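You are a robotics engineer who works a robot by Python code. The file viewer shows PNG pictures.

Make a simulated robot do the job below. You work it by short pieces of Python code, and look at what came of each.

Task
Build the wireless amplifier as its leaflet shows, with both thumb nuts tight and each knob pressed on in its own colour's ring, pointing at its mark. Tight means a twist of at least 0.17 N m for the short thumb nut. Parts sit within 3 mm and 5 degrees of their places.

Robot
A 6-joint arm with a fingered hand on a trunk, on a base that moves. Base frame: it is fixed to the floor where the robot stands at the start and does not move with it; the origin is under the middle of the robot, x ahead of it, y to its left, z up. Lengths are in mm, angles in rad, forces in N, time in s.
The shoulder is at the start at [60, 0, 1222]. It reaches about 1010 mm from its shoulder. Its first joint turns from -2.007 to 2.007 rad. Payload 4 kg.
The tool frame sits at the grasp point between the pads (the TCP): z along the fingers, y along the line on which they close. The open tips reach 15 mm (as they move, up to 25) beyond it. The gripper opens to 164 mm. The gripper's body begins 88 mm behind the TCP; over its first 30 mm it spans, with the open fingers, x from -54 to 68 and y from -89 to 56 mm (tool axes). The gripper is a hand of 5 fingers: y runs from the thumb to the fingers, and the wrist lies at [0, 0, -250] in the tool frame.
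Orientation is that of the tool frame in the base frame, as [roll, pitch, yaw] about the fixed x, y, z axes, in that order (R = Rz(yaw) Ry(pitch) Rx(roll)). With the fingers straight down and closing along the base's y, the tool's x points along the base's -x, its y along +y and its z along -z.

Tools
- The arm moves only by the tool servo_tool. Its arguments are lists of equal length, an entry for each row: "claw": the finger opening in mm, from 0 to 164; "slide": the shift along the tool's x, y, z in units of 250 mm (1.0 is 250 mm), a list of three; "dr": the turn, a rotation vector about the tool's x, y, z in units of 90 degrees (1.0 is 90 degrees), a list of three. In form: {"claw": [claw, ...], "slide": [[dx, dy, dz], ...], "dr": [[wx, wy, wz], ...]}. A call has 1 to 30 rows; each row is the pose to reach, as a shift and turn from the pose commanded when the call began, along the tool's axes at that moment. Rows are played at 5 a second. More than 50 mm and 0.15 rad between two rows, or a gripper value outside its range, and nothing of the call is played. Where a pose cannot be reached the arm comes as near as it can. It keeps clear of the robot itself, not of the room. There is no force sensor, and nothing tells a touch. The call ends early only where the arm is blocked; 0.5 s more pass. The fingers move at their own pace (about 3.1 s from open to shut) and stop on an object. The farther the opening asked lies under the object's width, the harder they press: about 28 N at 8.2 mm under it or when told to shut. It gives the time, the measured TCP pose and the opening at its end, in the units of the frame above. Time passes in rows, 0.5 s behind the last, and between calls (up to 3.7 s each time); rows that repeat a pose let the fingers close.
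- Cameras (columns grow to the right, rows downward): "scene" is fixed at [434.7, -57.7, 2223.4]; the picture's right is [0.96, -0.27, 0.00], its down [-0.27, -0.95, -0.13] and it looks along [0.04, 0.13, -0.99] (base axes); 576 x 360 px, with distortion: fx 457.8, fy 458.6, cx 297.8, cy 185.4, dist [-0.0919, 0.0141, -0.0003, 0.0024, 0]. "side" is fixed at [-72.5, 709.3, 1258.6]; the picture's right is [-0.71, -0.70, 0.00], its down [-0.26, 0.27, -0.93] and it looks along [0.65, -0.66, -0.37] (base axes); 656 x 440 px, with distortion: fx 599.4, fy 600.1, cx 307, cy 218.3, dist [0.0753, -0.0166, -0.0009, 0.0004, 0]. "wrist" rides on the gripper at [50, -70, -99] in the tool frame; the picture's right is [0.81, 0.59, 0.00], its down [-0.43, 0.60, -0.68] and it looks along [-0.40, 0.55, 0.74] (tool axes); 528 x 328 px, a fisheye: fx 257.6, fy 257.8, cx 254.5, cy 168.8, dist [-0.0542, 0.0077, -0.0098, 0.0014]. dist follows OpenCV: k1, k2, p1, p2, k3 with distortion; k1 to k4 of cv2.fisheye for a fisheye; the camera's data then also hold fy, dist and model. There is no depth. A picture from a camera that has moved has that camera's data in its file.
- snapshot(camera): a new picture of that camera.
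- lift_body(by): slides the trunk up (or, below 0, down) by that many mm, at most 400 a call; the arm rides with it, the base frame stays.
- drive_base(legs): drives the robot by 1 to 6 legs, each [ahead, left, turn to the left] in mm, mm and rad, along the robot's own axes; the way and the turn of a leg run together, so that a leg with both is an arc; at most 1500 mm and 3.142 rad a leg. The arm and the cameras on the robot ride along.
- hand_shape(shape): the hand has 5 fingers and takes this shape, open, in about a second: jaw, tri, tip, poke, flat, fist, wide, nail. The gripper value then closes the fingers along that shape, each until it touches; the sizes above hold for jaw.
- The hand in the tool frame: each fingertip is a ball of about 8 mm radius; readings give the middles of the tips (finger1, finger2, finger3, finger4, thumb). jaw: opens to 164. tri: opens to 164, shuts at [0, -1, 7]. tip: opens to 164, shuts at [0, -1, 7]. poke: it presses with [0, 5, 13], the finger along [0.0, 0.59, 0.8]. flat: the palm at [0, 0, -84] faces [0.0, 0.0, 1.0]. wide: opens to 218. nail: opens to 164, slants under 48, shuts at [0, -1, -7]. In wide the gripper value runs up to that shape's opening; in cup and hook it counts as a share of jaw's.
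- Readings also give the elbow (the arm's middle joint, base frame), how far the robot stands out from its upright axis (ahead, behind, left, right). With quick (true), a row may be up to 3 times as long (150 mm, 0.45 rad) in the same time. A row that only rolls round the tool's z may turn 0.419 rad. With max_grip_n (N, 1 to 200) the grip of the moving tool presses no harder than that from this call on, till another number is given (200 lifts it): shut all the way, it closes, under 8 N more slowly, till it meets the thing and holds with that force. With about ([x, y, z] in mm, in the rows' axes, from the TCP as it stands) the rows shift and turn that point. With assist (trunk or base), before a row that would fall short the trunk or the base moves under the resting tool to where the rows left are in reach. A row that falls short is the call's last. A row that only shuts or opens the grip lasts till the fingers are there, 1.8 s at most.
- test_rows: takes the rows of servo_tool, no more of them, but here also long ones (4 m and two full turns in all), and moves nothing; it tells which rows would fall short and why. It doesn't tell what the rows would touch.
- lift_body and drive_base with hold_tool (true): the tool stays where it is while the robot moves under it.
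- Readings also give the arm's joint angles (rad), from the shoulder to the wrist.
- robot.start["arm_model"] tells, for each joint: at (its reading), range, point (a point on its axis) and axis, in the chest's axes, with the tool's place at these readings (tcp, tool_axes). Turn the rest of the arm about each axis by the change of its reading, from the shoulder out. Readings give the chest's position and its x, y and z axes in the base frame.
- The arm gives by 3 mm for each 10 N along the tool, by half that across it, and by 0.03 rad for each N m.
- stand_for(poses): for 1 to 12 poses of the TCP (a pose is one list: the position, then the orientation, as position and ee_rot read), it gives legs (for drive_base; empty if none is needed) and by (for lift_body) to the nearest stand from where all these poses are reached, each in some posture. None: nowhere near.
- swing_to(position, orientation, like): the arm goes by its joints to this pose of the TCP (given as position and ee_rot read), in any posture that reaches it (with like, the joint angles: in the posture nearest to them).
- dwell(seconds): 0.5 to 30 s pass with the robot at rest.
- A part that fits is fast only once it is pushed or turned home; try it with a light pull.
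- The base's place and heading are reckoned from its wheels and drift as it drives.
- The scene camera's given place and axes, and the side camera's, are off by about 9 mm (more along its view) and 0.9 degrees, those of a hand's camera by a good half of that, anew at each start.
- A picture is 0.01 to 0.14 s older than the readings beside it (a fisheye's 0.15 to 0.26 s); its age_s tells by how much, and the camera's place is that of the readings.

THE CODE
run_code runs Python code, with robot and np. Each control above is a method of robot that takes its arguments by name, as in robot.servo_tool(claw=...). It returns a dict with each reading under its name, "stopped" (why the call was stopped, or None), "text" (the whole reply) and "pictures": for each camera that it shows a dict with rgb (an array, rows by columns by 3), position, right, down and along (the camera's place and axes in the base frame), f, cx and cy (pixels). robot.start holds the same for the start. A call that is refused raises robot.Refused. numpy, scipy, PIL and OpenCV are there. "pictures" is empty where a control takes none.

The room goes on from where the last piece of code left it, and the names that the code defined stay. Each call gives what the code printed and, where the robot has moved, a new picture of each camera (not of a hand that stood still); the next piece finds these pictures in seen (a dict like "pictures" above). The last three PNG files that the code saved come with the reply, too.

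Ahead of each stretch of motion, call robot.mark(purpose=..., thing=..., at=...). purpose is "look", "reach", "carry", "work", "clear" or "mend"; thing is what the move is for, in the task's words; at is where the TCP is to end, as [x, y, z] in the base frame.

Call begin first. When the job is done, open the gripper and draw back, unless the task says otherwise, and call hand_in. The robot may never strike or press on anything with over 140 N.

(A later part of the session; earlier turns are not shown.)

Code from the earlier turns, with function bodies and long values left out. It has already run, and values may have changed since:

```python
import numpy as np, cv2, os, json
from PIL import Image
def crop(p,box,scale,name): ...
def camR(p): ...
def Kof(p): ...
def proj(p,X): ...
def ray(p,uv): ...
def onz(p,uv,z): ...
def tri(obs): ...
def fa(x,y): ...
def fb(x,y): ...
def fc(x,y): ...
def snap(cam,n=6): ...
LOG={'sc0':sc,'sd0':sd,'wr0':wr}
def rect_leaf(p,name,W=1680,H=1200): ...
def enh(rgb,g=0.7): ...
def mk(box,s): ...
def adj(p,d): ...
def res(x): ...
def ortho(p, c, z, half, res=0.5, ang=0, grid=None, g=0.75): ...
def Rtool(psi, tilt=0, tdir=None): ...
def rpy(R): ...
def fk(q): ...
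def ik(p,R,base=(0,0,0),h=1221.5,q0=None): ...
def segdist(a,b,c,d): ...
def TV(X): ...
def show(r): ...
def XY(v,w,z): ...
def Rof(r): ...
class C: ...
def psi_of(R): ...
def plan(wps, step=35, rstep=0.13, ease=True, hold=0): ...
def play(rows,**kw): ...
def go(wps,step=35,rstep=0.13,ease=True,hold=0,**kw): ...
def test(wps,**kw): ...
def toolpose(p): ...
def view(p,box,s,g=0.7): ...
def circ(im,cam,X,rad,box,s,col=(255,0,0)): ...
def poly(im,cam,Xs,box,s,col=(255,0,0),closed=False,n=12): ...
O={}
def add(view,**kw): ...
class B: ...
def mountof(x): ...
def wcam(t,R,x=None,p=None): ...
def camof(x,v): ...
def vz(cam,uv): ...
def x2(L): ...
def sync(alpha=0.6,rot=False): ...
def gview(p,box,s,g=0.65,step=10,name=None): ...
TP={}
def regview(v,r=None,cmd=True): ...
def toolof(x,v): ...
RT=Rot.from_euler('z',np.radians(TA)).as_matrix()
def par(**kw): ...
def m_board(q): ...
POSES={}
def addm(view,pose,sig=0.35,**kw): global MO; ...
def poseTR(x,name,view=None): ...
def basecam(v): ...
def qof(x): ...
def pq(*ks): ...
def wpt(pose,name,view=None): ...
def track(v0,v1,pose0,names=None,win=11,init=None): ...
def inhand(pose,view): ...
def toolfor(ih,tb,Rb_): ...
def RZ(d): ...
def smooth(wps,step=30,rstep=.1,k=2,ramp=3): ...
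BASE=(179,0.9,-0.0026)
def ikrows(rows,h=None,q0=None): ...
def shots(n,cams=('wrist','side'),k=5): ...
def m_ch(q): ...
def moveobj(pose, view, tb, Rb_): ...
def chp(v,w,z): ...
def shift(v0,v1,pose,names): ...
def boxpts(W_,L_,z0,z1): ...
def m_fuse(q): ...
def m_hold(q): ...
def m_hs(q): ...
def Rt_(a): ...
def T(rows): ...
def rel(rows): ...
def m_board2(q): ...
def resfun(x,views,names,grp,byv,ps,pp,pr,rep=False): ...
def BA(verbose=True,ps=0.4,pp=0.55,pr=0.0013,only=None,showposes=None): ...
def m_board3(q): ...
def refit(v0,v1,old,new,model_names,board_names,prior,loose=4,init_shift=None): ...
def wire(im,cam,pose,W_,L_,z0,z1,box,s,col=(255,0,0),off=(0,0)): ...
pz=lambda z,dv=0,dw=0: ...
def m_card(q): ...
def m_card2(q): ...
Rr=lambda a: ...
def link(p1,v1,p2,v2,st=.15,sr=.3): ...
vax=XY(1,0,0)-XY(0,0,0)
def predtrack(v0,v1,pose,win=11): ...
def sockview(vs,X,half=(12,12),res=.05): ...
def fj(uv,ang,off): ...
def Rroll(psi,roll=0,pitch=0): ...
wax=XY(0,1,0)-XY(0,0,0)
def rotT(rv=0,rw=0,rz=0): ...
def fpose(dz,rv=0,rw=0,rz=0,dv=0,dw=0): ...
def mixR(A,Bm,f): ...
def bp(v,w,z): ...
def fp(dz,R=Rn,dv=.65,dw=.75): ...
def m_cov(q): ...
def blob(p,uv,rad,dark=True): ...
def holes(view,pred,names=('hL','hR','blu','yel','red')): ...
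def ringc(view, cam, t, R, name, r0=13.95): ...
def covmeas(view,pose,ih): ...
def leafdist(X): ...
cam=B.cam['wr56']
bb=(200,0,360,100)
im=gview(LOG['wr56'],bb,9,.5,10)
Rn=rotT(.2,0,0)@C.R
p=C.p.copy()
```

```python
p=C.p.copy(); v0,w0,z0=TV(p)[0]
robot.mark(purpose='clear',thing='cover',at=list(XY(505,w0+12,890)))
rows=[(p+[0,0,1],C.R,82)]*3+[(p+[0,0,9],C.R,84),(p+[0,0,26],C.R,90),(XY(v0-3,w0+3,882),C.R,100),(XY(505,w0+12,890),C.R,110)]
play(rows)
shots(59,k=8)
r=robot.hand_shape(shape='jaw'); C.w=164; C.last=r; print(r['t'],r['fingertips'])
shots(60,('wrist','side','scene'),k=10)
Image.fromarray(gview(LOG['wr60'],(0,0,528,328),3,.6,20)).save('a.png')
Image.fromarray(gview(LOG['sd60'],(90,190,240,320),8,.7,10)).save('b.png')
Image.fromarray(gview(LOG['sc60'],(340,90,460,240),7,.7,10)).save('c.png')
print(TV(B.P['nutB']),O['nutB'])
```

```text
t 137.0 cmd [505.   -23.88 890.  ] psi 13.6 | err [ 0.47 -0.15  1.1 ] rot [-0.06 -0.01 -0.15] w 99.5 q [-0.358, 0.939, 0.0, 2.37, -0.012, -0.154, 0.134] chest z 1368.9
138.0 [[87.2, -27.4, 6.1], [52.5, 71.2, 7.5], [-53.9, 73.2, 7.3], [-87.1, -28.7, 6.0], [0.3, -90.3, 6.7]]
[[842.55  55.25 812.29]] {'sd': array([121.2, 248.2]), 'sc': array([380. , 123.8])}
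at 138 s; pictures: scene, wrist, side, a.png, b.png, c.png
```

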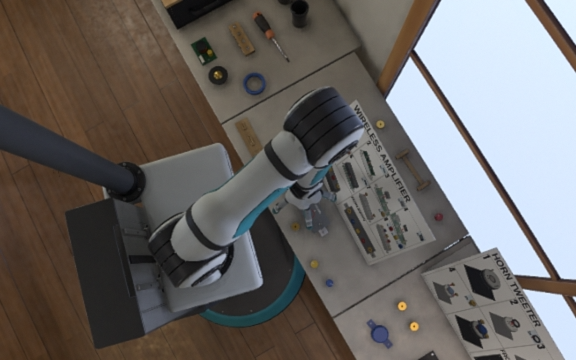

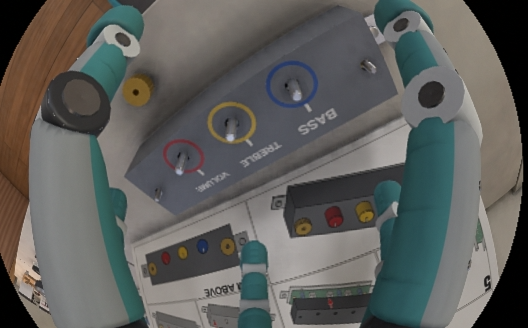

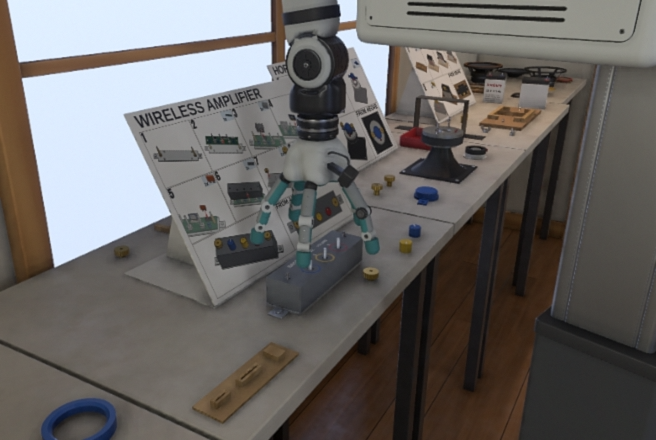

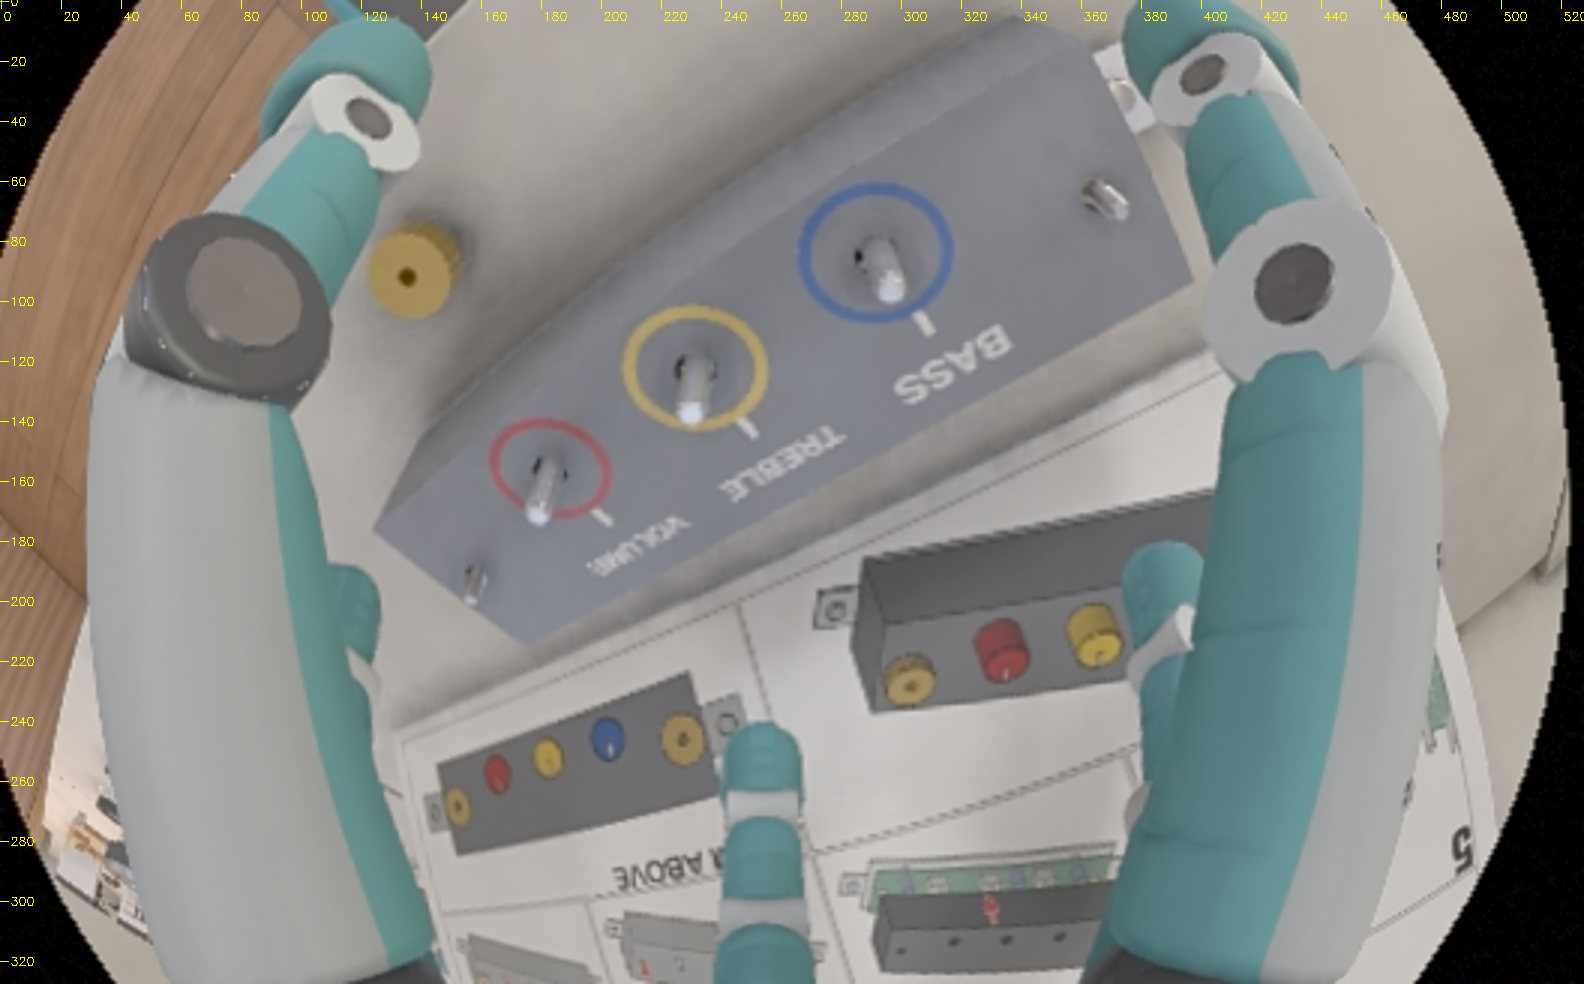

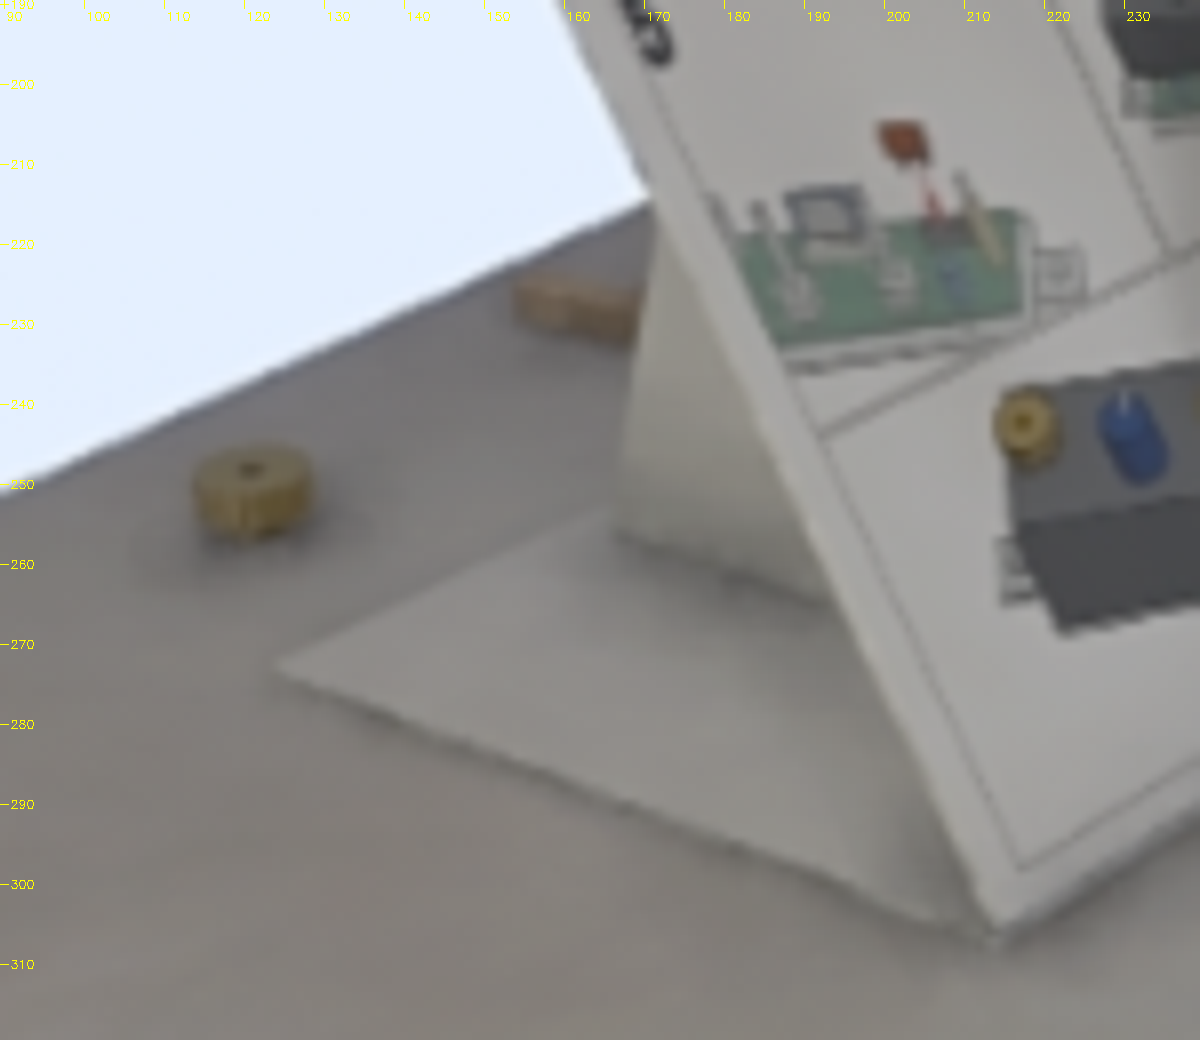

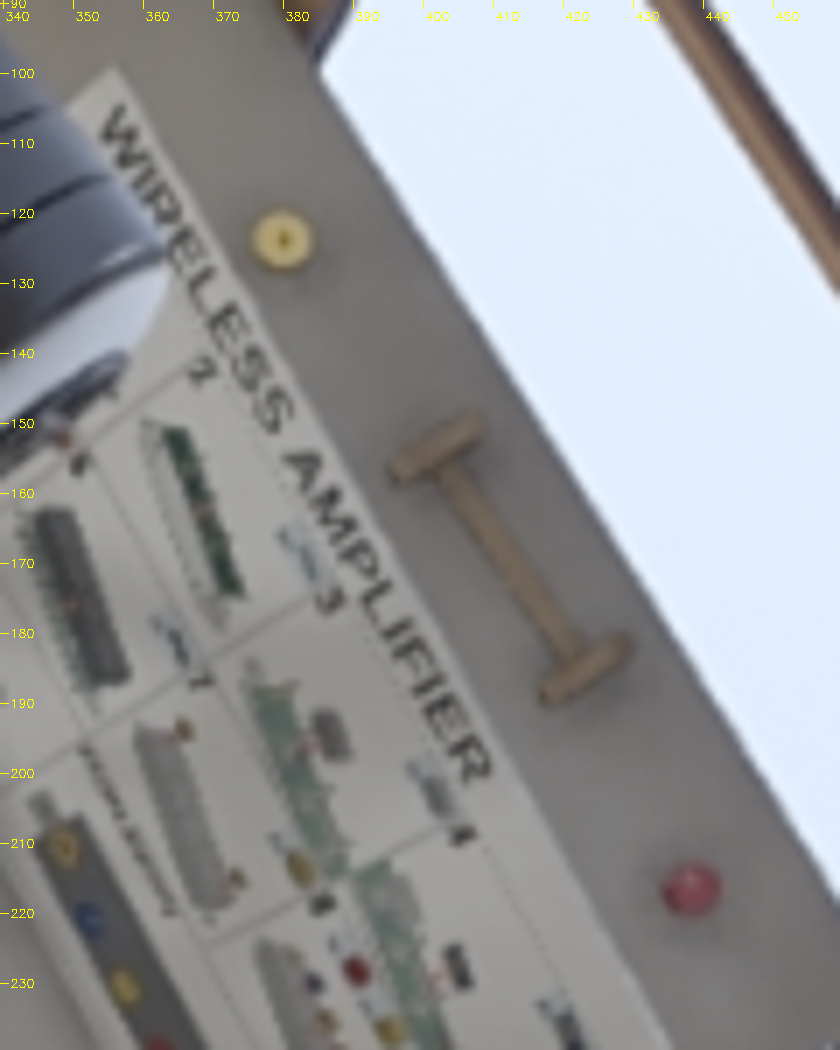

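```python
g=mk((90,190),8); sd=B.cam['sd']
print('strut foot',TV(onz(sd,g(612,535),800.5)),TV(onz(sd,g(830,608),800.5)),'foot corner',TV(onz(sd,g(275,665),800.5)))
d=ray(sd,g(658,205))[0]; o=sd['position']; wS=TV(onz(sd,g(612,535),800.5))[0][1]; t=(wS-TV(o)[0][1])/TV(d)[0][1] if False else (wS-(RT.T@o)[1])/(RT.T@d)[1]; print('strut edge',TV(o+t*d))
print('post',TV(onz(sd,(53,267),798.7)))
POSES['cv4']=dict(model='cov',prior=[510.2,-34.3,843.2,0,0,0],sig=[2,2,2,.1,.1,1])
def covmeas2(view,pose):
    cam=B.cam.get(view) or wcam(*TP[view]); t,R=poseTR(B.x,pose) if '@'+pose in B.x else (XY(510.2,-34.3,843.2),RT); out={}
    for k in('blu','yel','red'):
        try:
            u,r,e,n=ringc(view,cam,t,R,k)
            if n>=30 and e<.2 and abs(r-13.8)<.5: out[k]=u
            print(k,u.round(2),round(r,2),round(e,2),n)
        except Exception as ex: print(k,'fail')
    addm(view,pose,0.2,**out)
for v in('wr58','wr59','wr60'): covmeas2(v,'cv4')
g=mk((0,0),3)
addm('wr60','cv4',.5,tFR=g(373,528),tBR=g(527,647),tBL=g(1194,281))
add('wr60',nutF=blob(LOG['wr60'],g(407,277),7)[0])
BA(verbose=['wr58','wr59','wr60'],showposes=['cv4','ch'])
ims=[]
for v in('wr58','wr59','wr60'):
    row=[]
    for ps,k in(('ch','topL'),('bs3','sh1'),('bs3','sh2'),('bs3','sh3'),('ch','topR')):
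        cam=B.cam[v]; u=proj(cam,wpt(ps,k))[0]; c=u.round().astype(int); bb=(c[0]-12,c[1]-14,c[0]+12,c[1]+10); im=gview(LOG[v],bb,13,.6,5)
        q=((u-bb[:2]+.5)*13).astype(int); cv2.drawMarker(im,tuple(q),(255,0,0),0,8,1); row.append(im)
    ims.append(np.hstack(row))
Image.fromarray(np.vstack(ims)).save('a.png')
```

```text
strut foot [[773.37  22.67 800.5 ]] [[711.05  25.79 800.5 ]] foot corner [[789.11 102.27 800.5 ]]
strut edge [[752.48  22.67 880.43]]
post [[904.94 143.46 798.7 ]]
blu [320.07 100.48] 13.78 0.06 60
yel [229.79 153.3 ] 13.74 0.03 54
red [166.15 193.01] 13.74 0.04 54
blu [291.28  85.56] 13.79 0.04 59
yel [230.94 123.78] 13.78 0.04 56
red [182.81 156.84] 13.74 0.05 54
blu [291.7   84.69] 13.8 0.06 60
yel [231.09 123.19] 13.82 0.06 56
red [182.77 156.44] 13.8 0.06 55
wr58 cv4 rms 0.04 {} d [ 0.1  -0.41  0.4 ] [-0.02 -0.    0.03]
wr59 cv4 rms 0.02 {} d [-0.26  0.59 -0.2 ] [0.01 0.   0.  ]
wr60 cv4 rms 0.24 {} d [ 0.21  0.22 -0.37] [ 0.01  0.   -0.03]
mount [-0.55  2.08 10.79] [-0.18  0.39  0.18] +- [0.21 0.23 0.5 ] [0.06 0.04 0.07]
ch [510.15 -34.39 801.84   0.     0.    -0.01] +- [0.2  0.2  0.58 0.02 0.02 0.1 ]
cv4 [509.79 -35.47 843.52   0.03  -0.01  -0.05] +- [0.3  0.32 0.58 0.09 0.1  0.11]
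at 138 s; pictures: a.png
```

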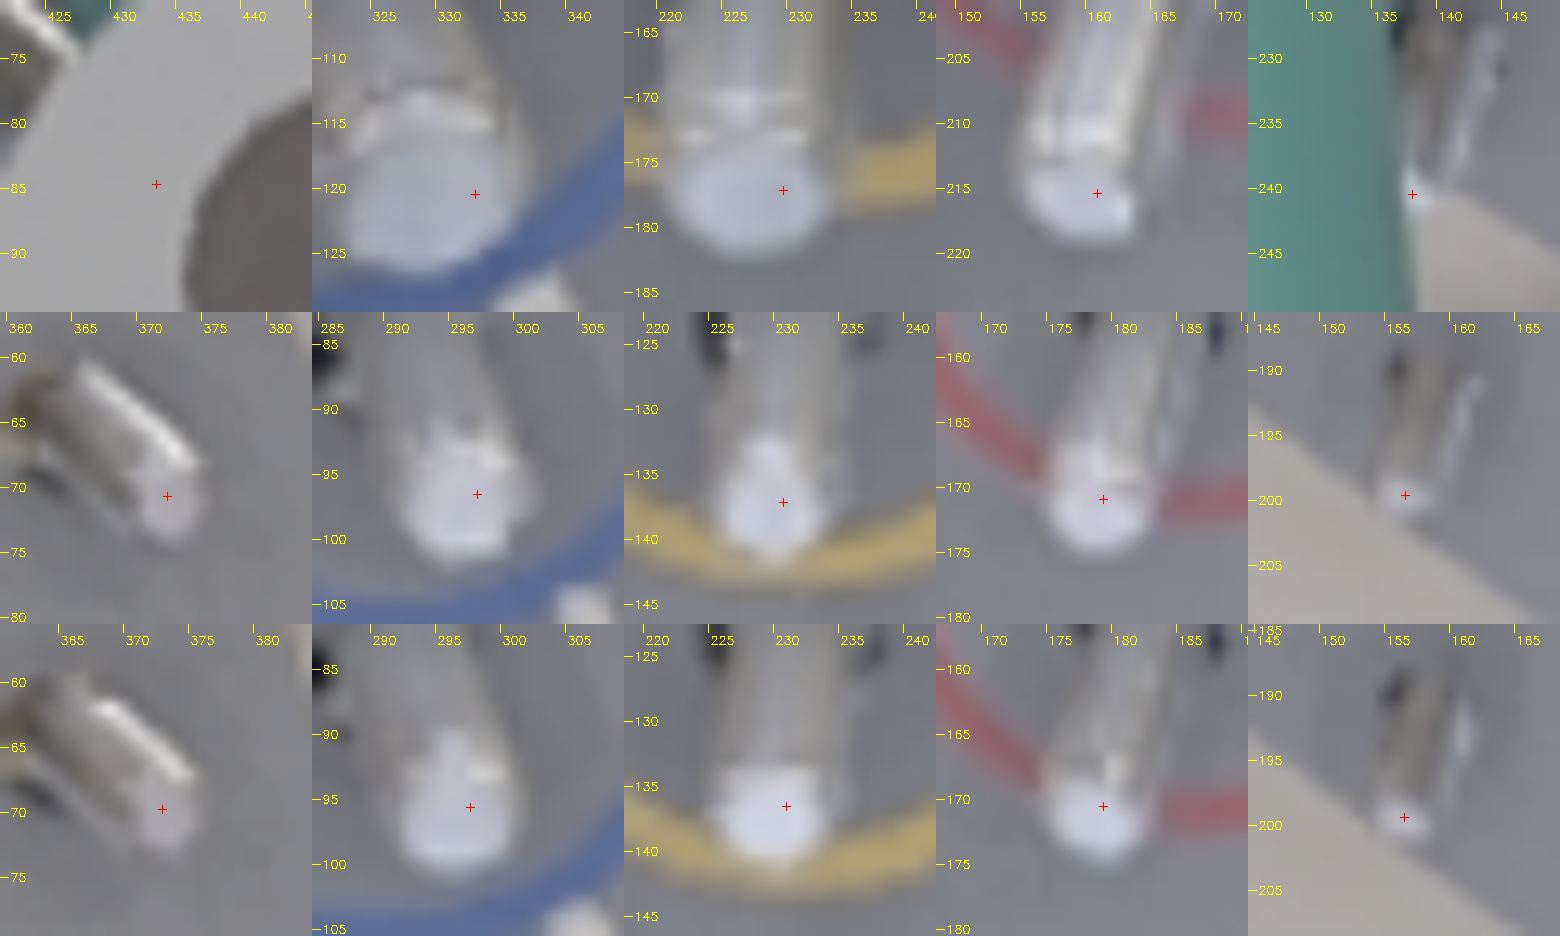

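```python
POSES['bs4']=dict(model='board',prior=[510,-34.6,808.8,0,0,-.1],sig=[1,1,1,0.1,0.1,.6])
addm('wr58','bs4',.4,sh1=(328.3,121.2),sh2=(227.0,177.8),sh3=(159.5,216.3))
addm('wr59','bs4',.4,sh1=(295.8,97.9),sh2=(228.6,138.2),sh3=(178.9,172.0)); addm('wr59','ch',.4,topL=(372.3,71.4),topR=(156.5,199.9))
addm('wr60','bs4',.4,sh1=(296.5,96.8),sh2=(228.7,137.4),sh3=(178.8,171.5)); addm('wr60','ch',.4,topL=(373.4,70.5),topR=(156.6,199.7))
BA(verbose=['wr58','wr59','wr60'],showposes=['cv4','ch','bs4'])
for ps,k in(('ch','topL'),('bs4','sh1'),('bs4','sh2'),('bs4','sh3'),('ch','topR')): print(k,TV(wpt(ps,k)))
```

```text
wr58 cv4 rms 0.09 {} d [-0.03 -0.3   0.39] [-0.01  0.02  0.02]
wr59 cv4 rms 0.05 {} d [-0.45  0.66 -0.26] [ 0.01 -0.01  0.02]
wr60 cv4 rms 0.25 {} d [ 0.08  0.25 -0.52] [-0.   -0.01 -0.01]
wr58 bs4 rms 0.35 {} d [-0.03 -0.3   0.39] [-0.01  0.02  0.02]
wr59 bs4 rms 0.54 {'sh1': [-1.1, -0.4]} d [-0.45  0.66 -0.26] [ 0.01 -0.01  0.02]
wr59 ch rms 0.11 {} d [-0.45  0.66 -0.26] [ 0.01 -0.01  0.02]
wr60 bs4 rms 0.58 {'sh1': [-1.2, -0.3]} d [ 0.08  0.25 -0.52] [-0.   -0.01 -0.01]
wr60 ch rms 0.14 {} d [ 0.08  0.25 -0.52] [-0.   -0.01 -0.01]
mount [-0.52  2.04 10.73] [-0.18  0.38  0.17] +- [0.21 0.23 0.47] [0.06 0.04 0.07]
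ch [510.18 -34.41 801.9    0.     0.    -0.03] +- [0.19 0.19 0.54 0.02 0.02 0.09]
cv4 [509.63 -35.31 843.57   0.04  -0.01  -0.03] +- [0.23 0.22 0.49 0.09 0.1  0.11]
bs4 [510.05 -35.58 808.48  -0.01  -0.     0.03] +- [0.27 0.27 0.51 0.1  0.1  0.16]
topL [[510.22  53.89 853.19]]
sh1 [[498.17   8.61 858.41]]
sh2 [[498.19 -35.57 858.42]]
sh3 [[498.21 -79.75 858.44]]
topR [[ 510.13 -122.71  853.18]]
at 138 s; pictures: none, as the robot has not moved
```

```python
def segd(X,a,b):
    a=np.array(a,float);b=np.array(b,float); s=np.clip((X-a)@(b-a)/((b-a)@(b-a)),0,1); return np.linalg.norm(X-a-s[:,None]*(b-a),axis=1)
def gridq(a,b,c,d,n=28):
    s=np.linspace(0,1,n); return np.array([(1-u)*((1-t)*np.array(a)+t*np.array(b))+u*((1-t)*np.array(d)+t*np.array(c)) for t in s for u in s])
from scipy.spatial import cKDTree
OB={'leaf':gridq((599,112,799),(578,-307,799),(728,-314,1064),(747,104,1064),70),
    'strutL':gridq((605,28,799),(774,22,799),(722,22,1005),(715,24,1005)),'strutR':gridq((590,-222,799),(762,-228,799),(710,-228,1005),(703,-226,1005)),
    'post':gridq((905,143,799),(905,215,799),(905,215,1500),(905,143,1500),60),'rail':gridq((912,-500,1105),(912,215,1105),(912,215,1126),(912,-500,1126),90),
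    'glass':gridq((920,-500,799),(920,215,799),(920,215,1500),(920,-500,1500),90)}
KD={k:cKDTree(v) for k,v in OB.items()}
def finger(rt,thumb=False):
    # (r,z) of tip, distal joint, middle joint, knuckle
    dj=np.interp(rt,[8,20,37,50,90,119],[25,35,50,61,88,107]); dz=np.interp(rt,[8,20,37,50,90,119],[-8,-10,-12,-13,-15,-30])-(7 if thumb else 0)*(rt<80)
    mj=np.interp(rt,[8,20,37,50,90,119],[43,50,59,65,76,86])+(5 if thumb else 0); mz=np.interp(rt,[8,37,90,119],[-37,-43,-47,-56])
    return [(rt,np.interp(rt,[95,119],[7,-11])),(dj,dz),(mj,mz),(45,-100)]
def handpts(w,shape='jaw',idle=119):
    P=[]
    for a in(-18,54,126,198,270):
        rt=8+w/2 if shape=='jaw' or a in(54,126,270) else idle; J=np.array(finger(rt,a==270)); e=np.array([np.cos(np.radians(a)),np.sin(np.radians(a))])
        for j0,j1 in zip(J[:-1],J[1:]):
            for s in np.linspace(0,1,5): r,z=j0+s*(j1-j0); P.append([*(r*e),z,10.5])
    for a in np.radians(np.arange(0,360,30)): P.append([42*np.cos(a),42*np.sin(a),-110,26])
    P+=[[50,-70,-99,22],[58,-80,-112,20],[35,-50,-125,15],[0,0,-150,48],[0,0,-190,48],[0,0,-250,66]]
    return np.array(P)
def clear(rows,shape='jaw',show=True,q0=None):
    q=np.array(C.last['joint angles'] if q0 is None else q0,float); h=C.last['chest position'][2]; out=[]; wprev=C.last['width']
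    for p,R,w in rows:
        wprev=max(w,wprev-10) if w<wprev else w
        H=handpts(max(wprev,24),shape); X=p+H[:,:3]@R.T; rad=H[:,3]
        q,e,P=ik(p,R,BASE,h,q); wr=p-250*R[:,2]; el=P[3]
        F=np.array([wr+s*(P[4]-wr) for s in np.linspace(.1,1,8)]); X=np.vstack([X,F]); rad=np.r_[rad,[55]*8]
        Xt=X@RT; d={k:(KD[k].query(Xt)[0]-rad) for k in KD}; k=min(d,key=lambda k:d[k].min()); out.append(d[k].min())
        if show: print(TV(p)[0].round(),'psi',round(psi_of(R)),'w',round(wprev),k,round(d[k].min()),'pt',d[k].argmin(),'q',q.round(2))
    return min(out)
R0=C.R.copy(); Rv=Rtool(13.5)
wps=[(XY(520,60,895),Rv,120),(XY(580,190,890),Rv,70),(XY(690,212,882),Rv,44),(XY(795,190,875),Rv,40),(XY(828,120,866),Rv,40),(XY(841,60,858),Rv,40),(XY(842.5,55.2,848),Rv,40)]
rows=smooth(wps,step=40,rstep=.135,k=2,ramp=2); print(len(rows)); clear(rows); print(T(rows[:30]))
```

```text
17
[507. -11. 891.] psi 14 w 157 leaf 42 pt 30 q [-0.4   0.94  0.    2.36 -0.01 -0.14  0.17]
[512.  15. 892.] psi 14 w 147 leaf 44 pt 30 q [-0.49  0.93  0.    2.34 -0.01 -0.12  0.26]
[520.  54. 894.] psi 14 w 137 leaf 43 pt 30 q [-0.61  0.93 -0.    2.3  -0.01 -0.08  0.38]
[534.  91. 894.] psi 13 w 127 leaf 36 pt 30 q [-0.7   0.93  0.    2.23 -0.01 -0.02  0.47]
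[551. 128. 892.] psi 13 w 117 leaf 26 pt 30 q [-0.76  0.95  0.    2.14  0.01  0.05  0.52]
[568. 164. 891.] psi 13 w 107 leaf 20 pt 30 q [-0.82  0.97  0.    2.05  0.    0.13  0.58]
[592. 190. 889.] psi 13 w 97 leaf 33 pt 34 q [-0.84  1.   -0.    1.94  0.    0.2   0.6 ]
[630. 200. 886.] psi 13 w 87 leaf 38 pt 46 q [-0.81  1.04 -0.    1.82  0.    0.28  0.57]
[669. 208. 884.] psi 13 w 77 leaf 32 pt 52 q [-0.78  1.09 -0.    1.69  0.    0.36  0.55]
[708. 208. 881.] psi 13 w 67 leaf 34 pt 81 q [-0.75  1.14  0.    1.56  0.    0.44  0.51]
[747. 200. 878.] psi 13 w 57 leaf 35 pt 82 q [-0.7   1.2  -0.    1.43  0.    0.52  0.46]
[784. 189. 875.] psi 13 w 47 leaf 45 pt 82 q [-0.66  1.26  0.    1.29  0.    0.59  0.42]
[808. 162. 871.] psi 13 w 40 post 29 pt 78 q [-0.6   1.3  -0.    1.23  0.    0.62  0.37]
[824. 126. 867.] psi 13 w 40 post 16 pt 78 q [-0.54  1.32 -0.    1.2   0.    0.63  0.3 ]
[835.  88. 862.] psi 13 w 40 rail 11 pt 92 q [-0.48  1.33  0.    1.19  0.    0.63  0.24]
[840.  65. 854.] psi 13 w 40 rail 6 pt 92 q [-0.44  1.35  0.    1.17  0.    0.62  0.2 ]
[842.  55. 848.] psi 13 w 40 rail 4 pt 92 q [-0.42  1.37  0.    1.15  0.    0.62  0.18]
every row is in reach
at 138 s; pictures: scene, wrist, side
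```

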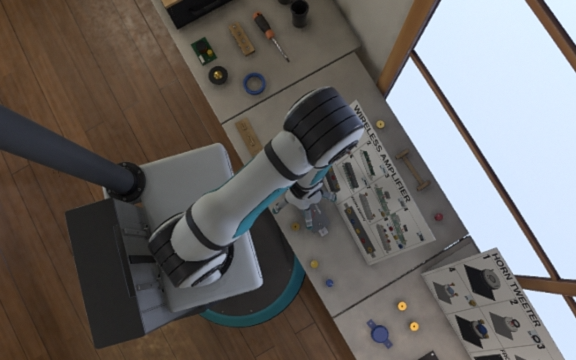

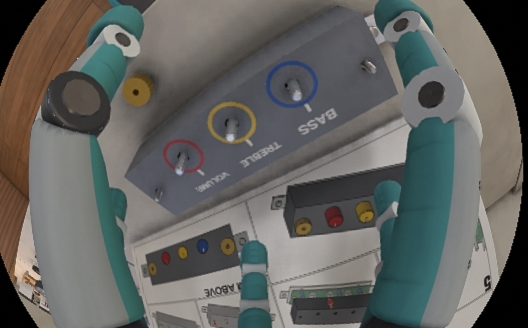

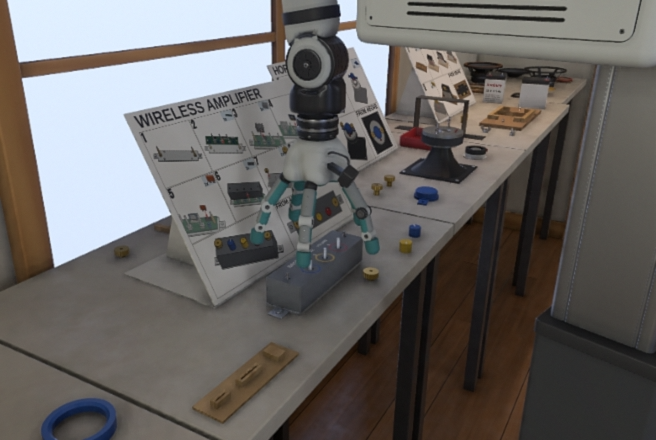

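```python
wps=[(XY(512,60,893),Rv,40),(XY(568,195,890),Rv,40),(XY(690,214,882),Rv,40),(XY(790,190,875),Rv,40),(XY(825,118,866),Rv,40),(XY(841,60,856),Rv,40),(XY(842.5,55.2,845),Rv,40)]
rows=smooth(wps,step=40,rstep=.135,k=2,ramp=2); rows=[(p,R,max(40,164-11*(i+1))) for i,(p,R,w) in enumerate(rows)]; print(len(rows),clear(rows,show=False))
robot.mark(purpose='reach',thing='thumb nut',at=list(rows[-1][0]))
play(rows,max_grip_n=12)
print(C.last['fingertips'])
shots(61,k=8)
bx6=(190,60,330,200); Image.fromarray(gview(LOG['wr61'],bx6,7,.55,10)).save('a.png')
Image.fromarray(gview(LOG['sd61'],(50,130,200,280),7,.7,10)).save('b.png')
```

```text
18 4.221180216449312
t 142.2 cmd [842.5  55.2 845. ] psi 13.5 | err [-0.26 -2.58 -0.5 ] rot [ 0.17  0.09 -0.02] w 38.5 q [-0.419, 1.363, 0.0, 1.162, 0.01, 0.614, 0.173] chest z 1369.8
[[25.9, -8.3, 7.1], [17.3, 23.5, 6.9], [-16.3, 23.1, 6.7], [-26.3, -9.3, 7.3], [0.5, -28.4, 6.6]]
at 142 s; pictures: scene, wrist, side, a.png, b.png
```

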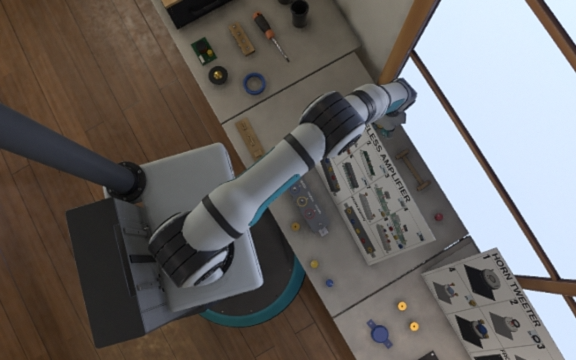

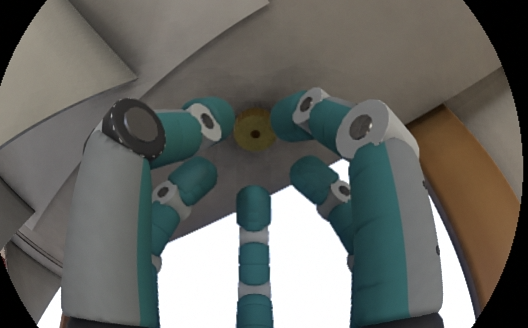

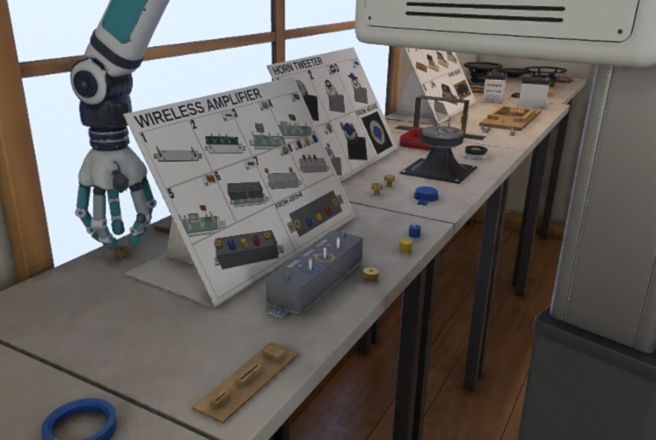

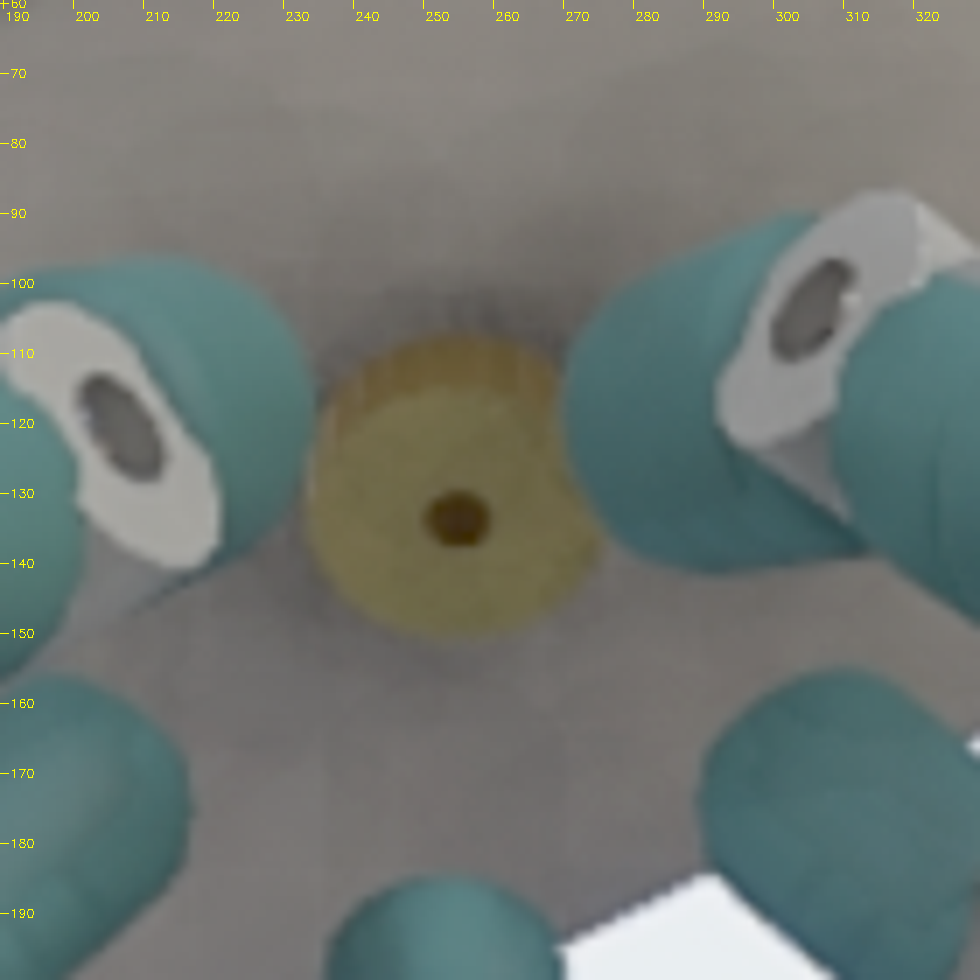

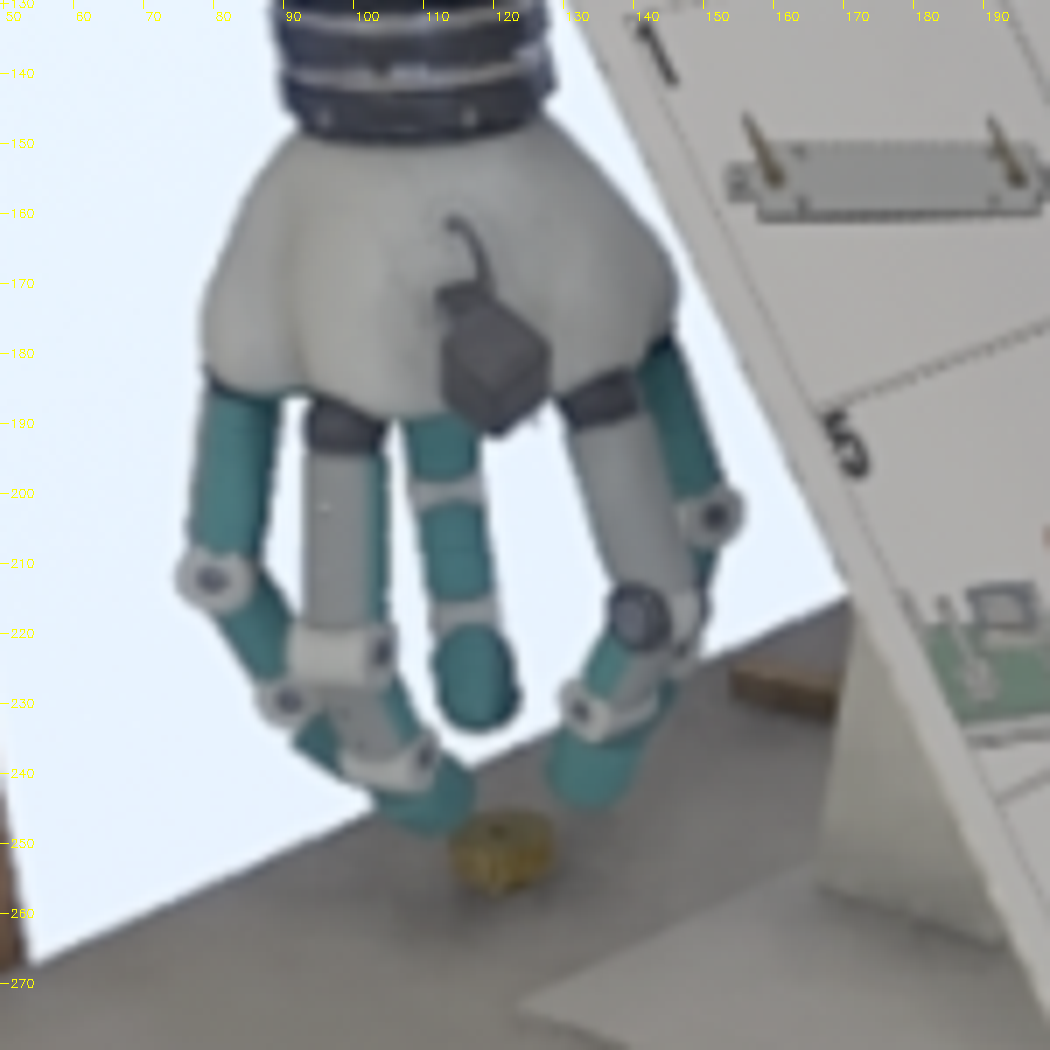

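```python
uv,rr=blob(LOG['wr61'],(255.1,133.8),8); print(uv,rr); add('wr61',nutB=uv)
BA(verbose=False); print(TV(B.P['nutB']),B.sg['PnutB'],TV(B.P['nutF']))
t,R=toolof(B.x,'wr61'); print('tcp',TV(t),TV(TP['wr61'][0]))
for z in(811,811.7,812.4): X=onz(wcam(*TP['wr61']),uv,z)[0]; print(z,TP['wr61'][1].T@(X-TP['wr61'][0]))
def cyl(im,cam,X,r,h,box,s,col=(255,0,0),ax=None):
    an=np.radians(np.arange(0,360,10)); R_=np.eye(3) if ax is None else ax
    for z in (0,-h) if h else (0,): poly(im,cam,[X+R_@np.array([r*np.cos(a),r*np.sin(a),z]) for a in an],box,s,col,True,2)
ims=[]
for v,k in(('wr34','nutF'),('wr47','nutF'),('wr61','nutB')):
    cam=B.cam[v]; c=proj(cam,B.P[k]-[0,0,5])[0].round().astype(int); bb=(c[0]-32,c[1]-32,c[0]+32,c[1]+32); im=gview(LOG[v],bb,8,.55,10)
    cyl(im,cam,B.P[k],12.5,12.5,bb,8); cyl(im,cam,B.P[k],2.6,0,bb,8); ims.append(im)
Image.fromarray(np.hstack(ims)).save('a.png')
```

```text
[254.98 133.69] 4.470073502324177
[[842.69  55.3  812.32]] [0.92 0.57 1.16] [[442.87 -89.47 811.76]]
tcp [[842.45  54.04 844.7 ]] [[842.51  54.09 844.71]]
811 [ 0.61  1.05 33.71]
811.7 [ 0.89  0.65 33.01]
812.4 [ 1.17  0.26 32.32]
at 142 s; pictures: a.png
```

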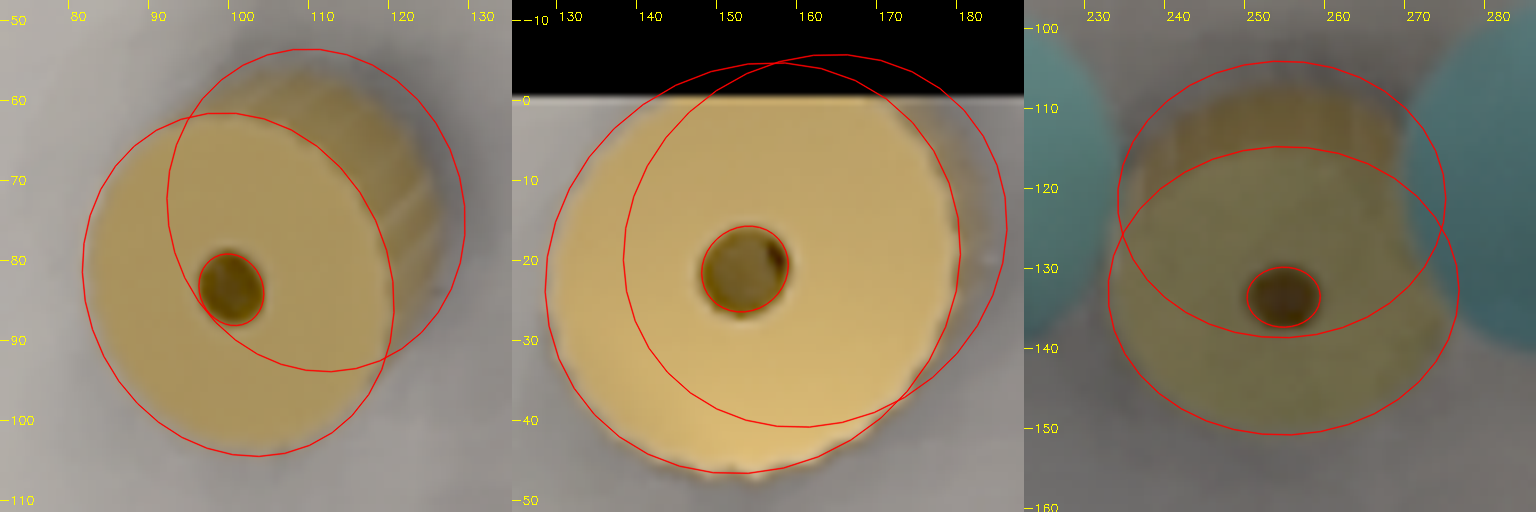

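```python
pg=C.p+C.R@np.array([.9,.65,0]); pg[2]=815.8
robot.mark(purpose='reach',thing='thumb nut',at=list(pg))
rows=[(pg+[0,0,20],Rv,38),(pg+[0,0,9],Rv,36),(pg+[0,0,2.5],Rv,34),(pg,Rv,34),(pg,Rv,0),(pg,Rv,0)]
play(rows,max_grip_n=12)
print(C.last['fingertips'])
shots(62,k=4)
robot.mark(purpose='carry',thing='thumb nut',at=list(pg+[0,0,30]))
play([(pg+[0,0,d],Rv,0) for d in (4,14,30)])
print(C.last['fingertips'])
shots(63,k=8)
bx6=(200,100,310,210); Image.fromarray(np.hstack([gview(LOG['wr62'],bx6,7,.55,10),gview(LOG['wr63'],bx6,7,.55,10)])).save('a.png')
Image.fromarray(gview(LOG['sd63'],(80,200,160,270),12,.7,10)).save('b.png')
```

```text
t 144.5 cmd [843.15  56.1  815.8 ] psi 13.5 | err [ 0.07 -1.15  0.4 ] rot [ 0.17  0.09 -0.02] w 18.5 q [-0.422, 1.443, 0.0, 1.084, 0.01, 0.613, 0.176] chest z 1369.7
[[15.5, -6.1, 6.2], [10.3, 14.7, 7.0], [-10.9, 14.8, 6.9], [-16.3, -5.5, 6.5], [0.2, -16.5, 7.1]]
t 145.7 cmd [843.15  56.1  845.8 ] psi 13.5 | err [ 0.85 -0.51  0.3 ] rot [ 0.17  0.09 -0.02] w 17.8 q [-0.422, 1.36, 0.0, 1.162, 0.01, 0.616, 0.176] chest z 1369.7
[[15.5, -6.1, 6.2], [10.3, 14.7, 7.0], [-10.0, 15.5, 6.9], [-16.3, -5.5, 6.5], [0.2, -16.5, 7.1]]
at 146 s; pictures: scene, wrist, side, a.png, b.png
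```

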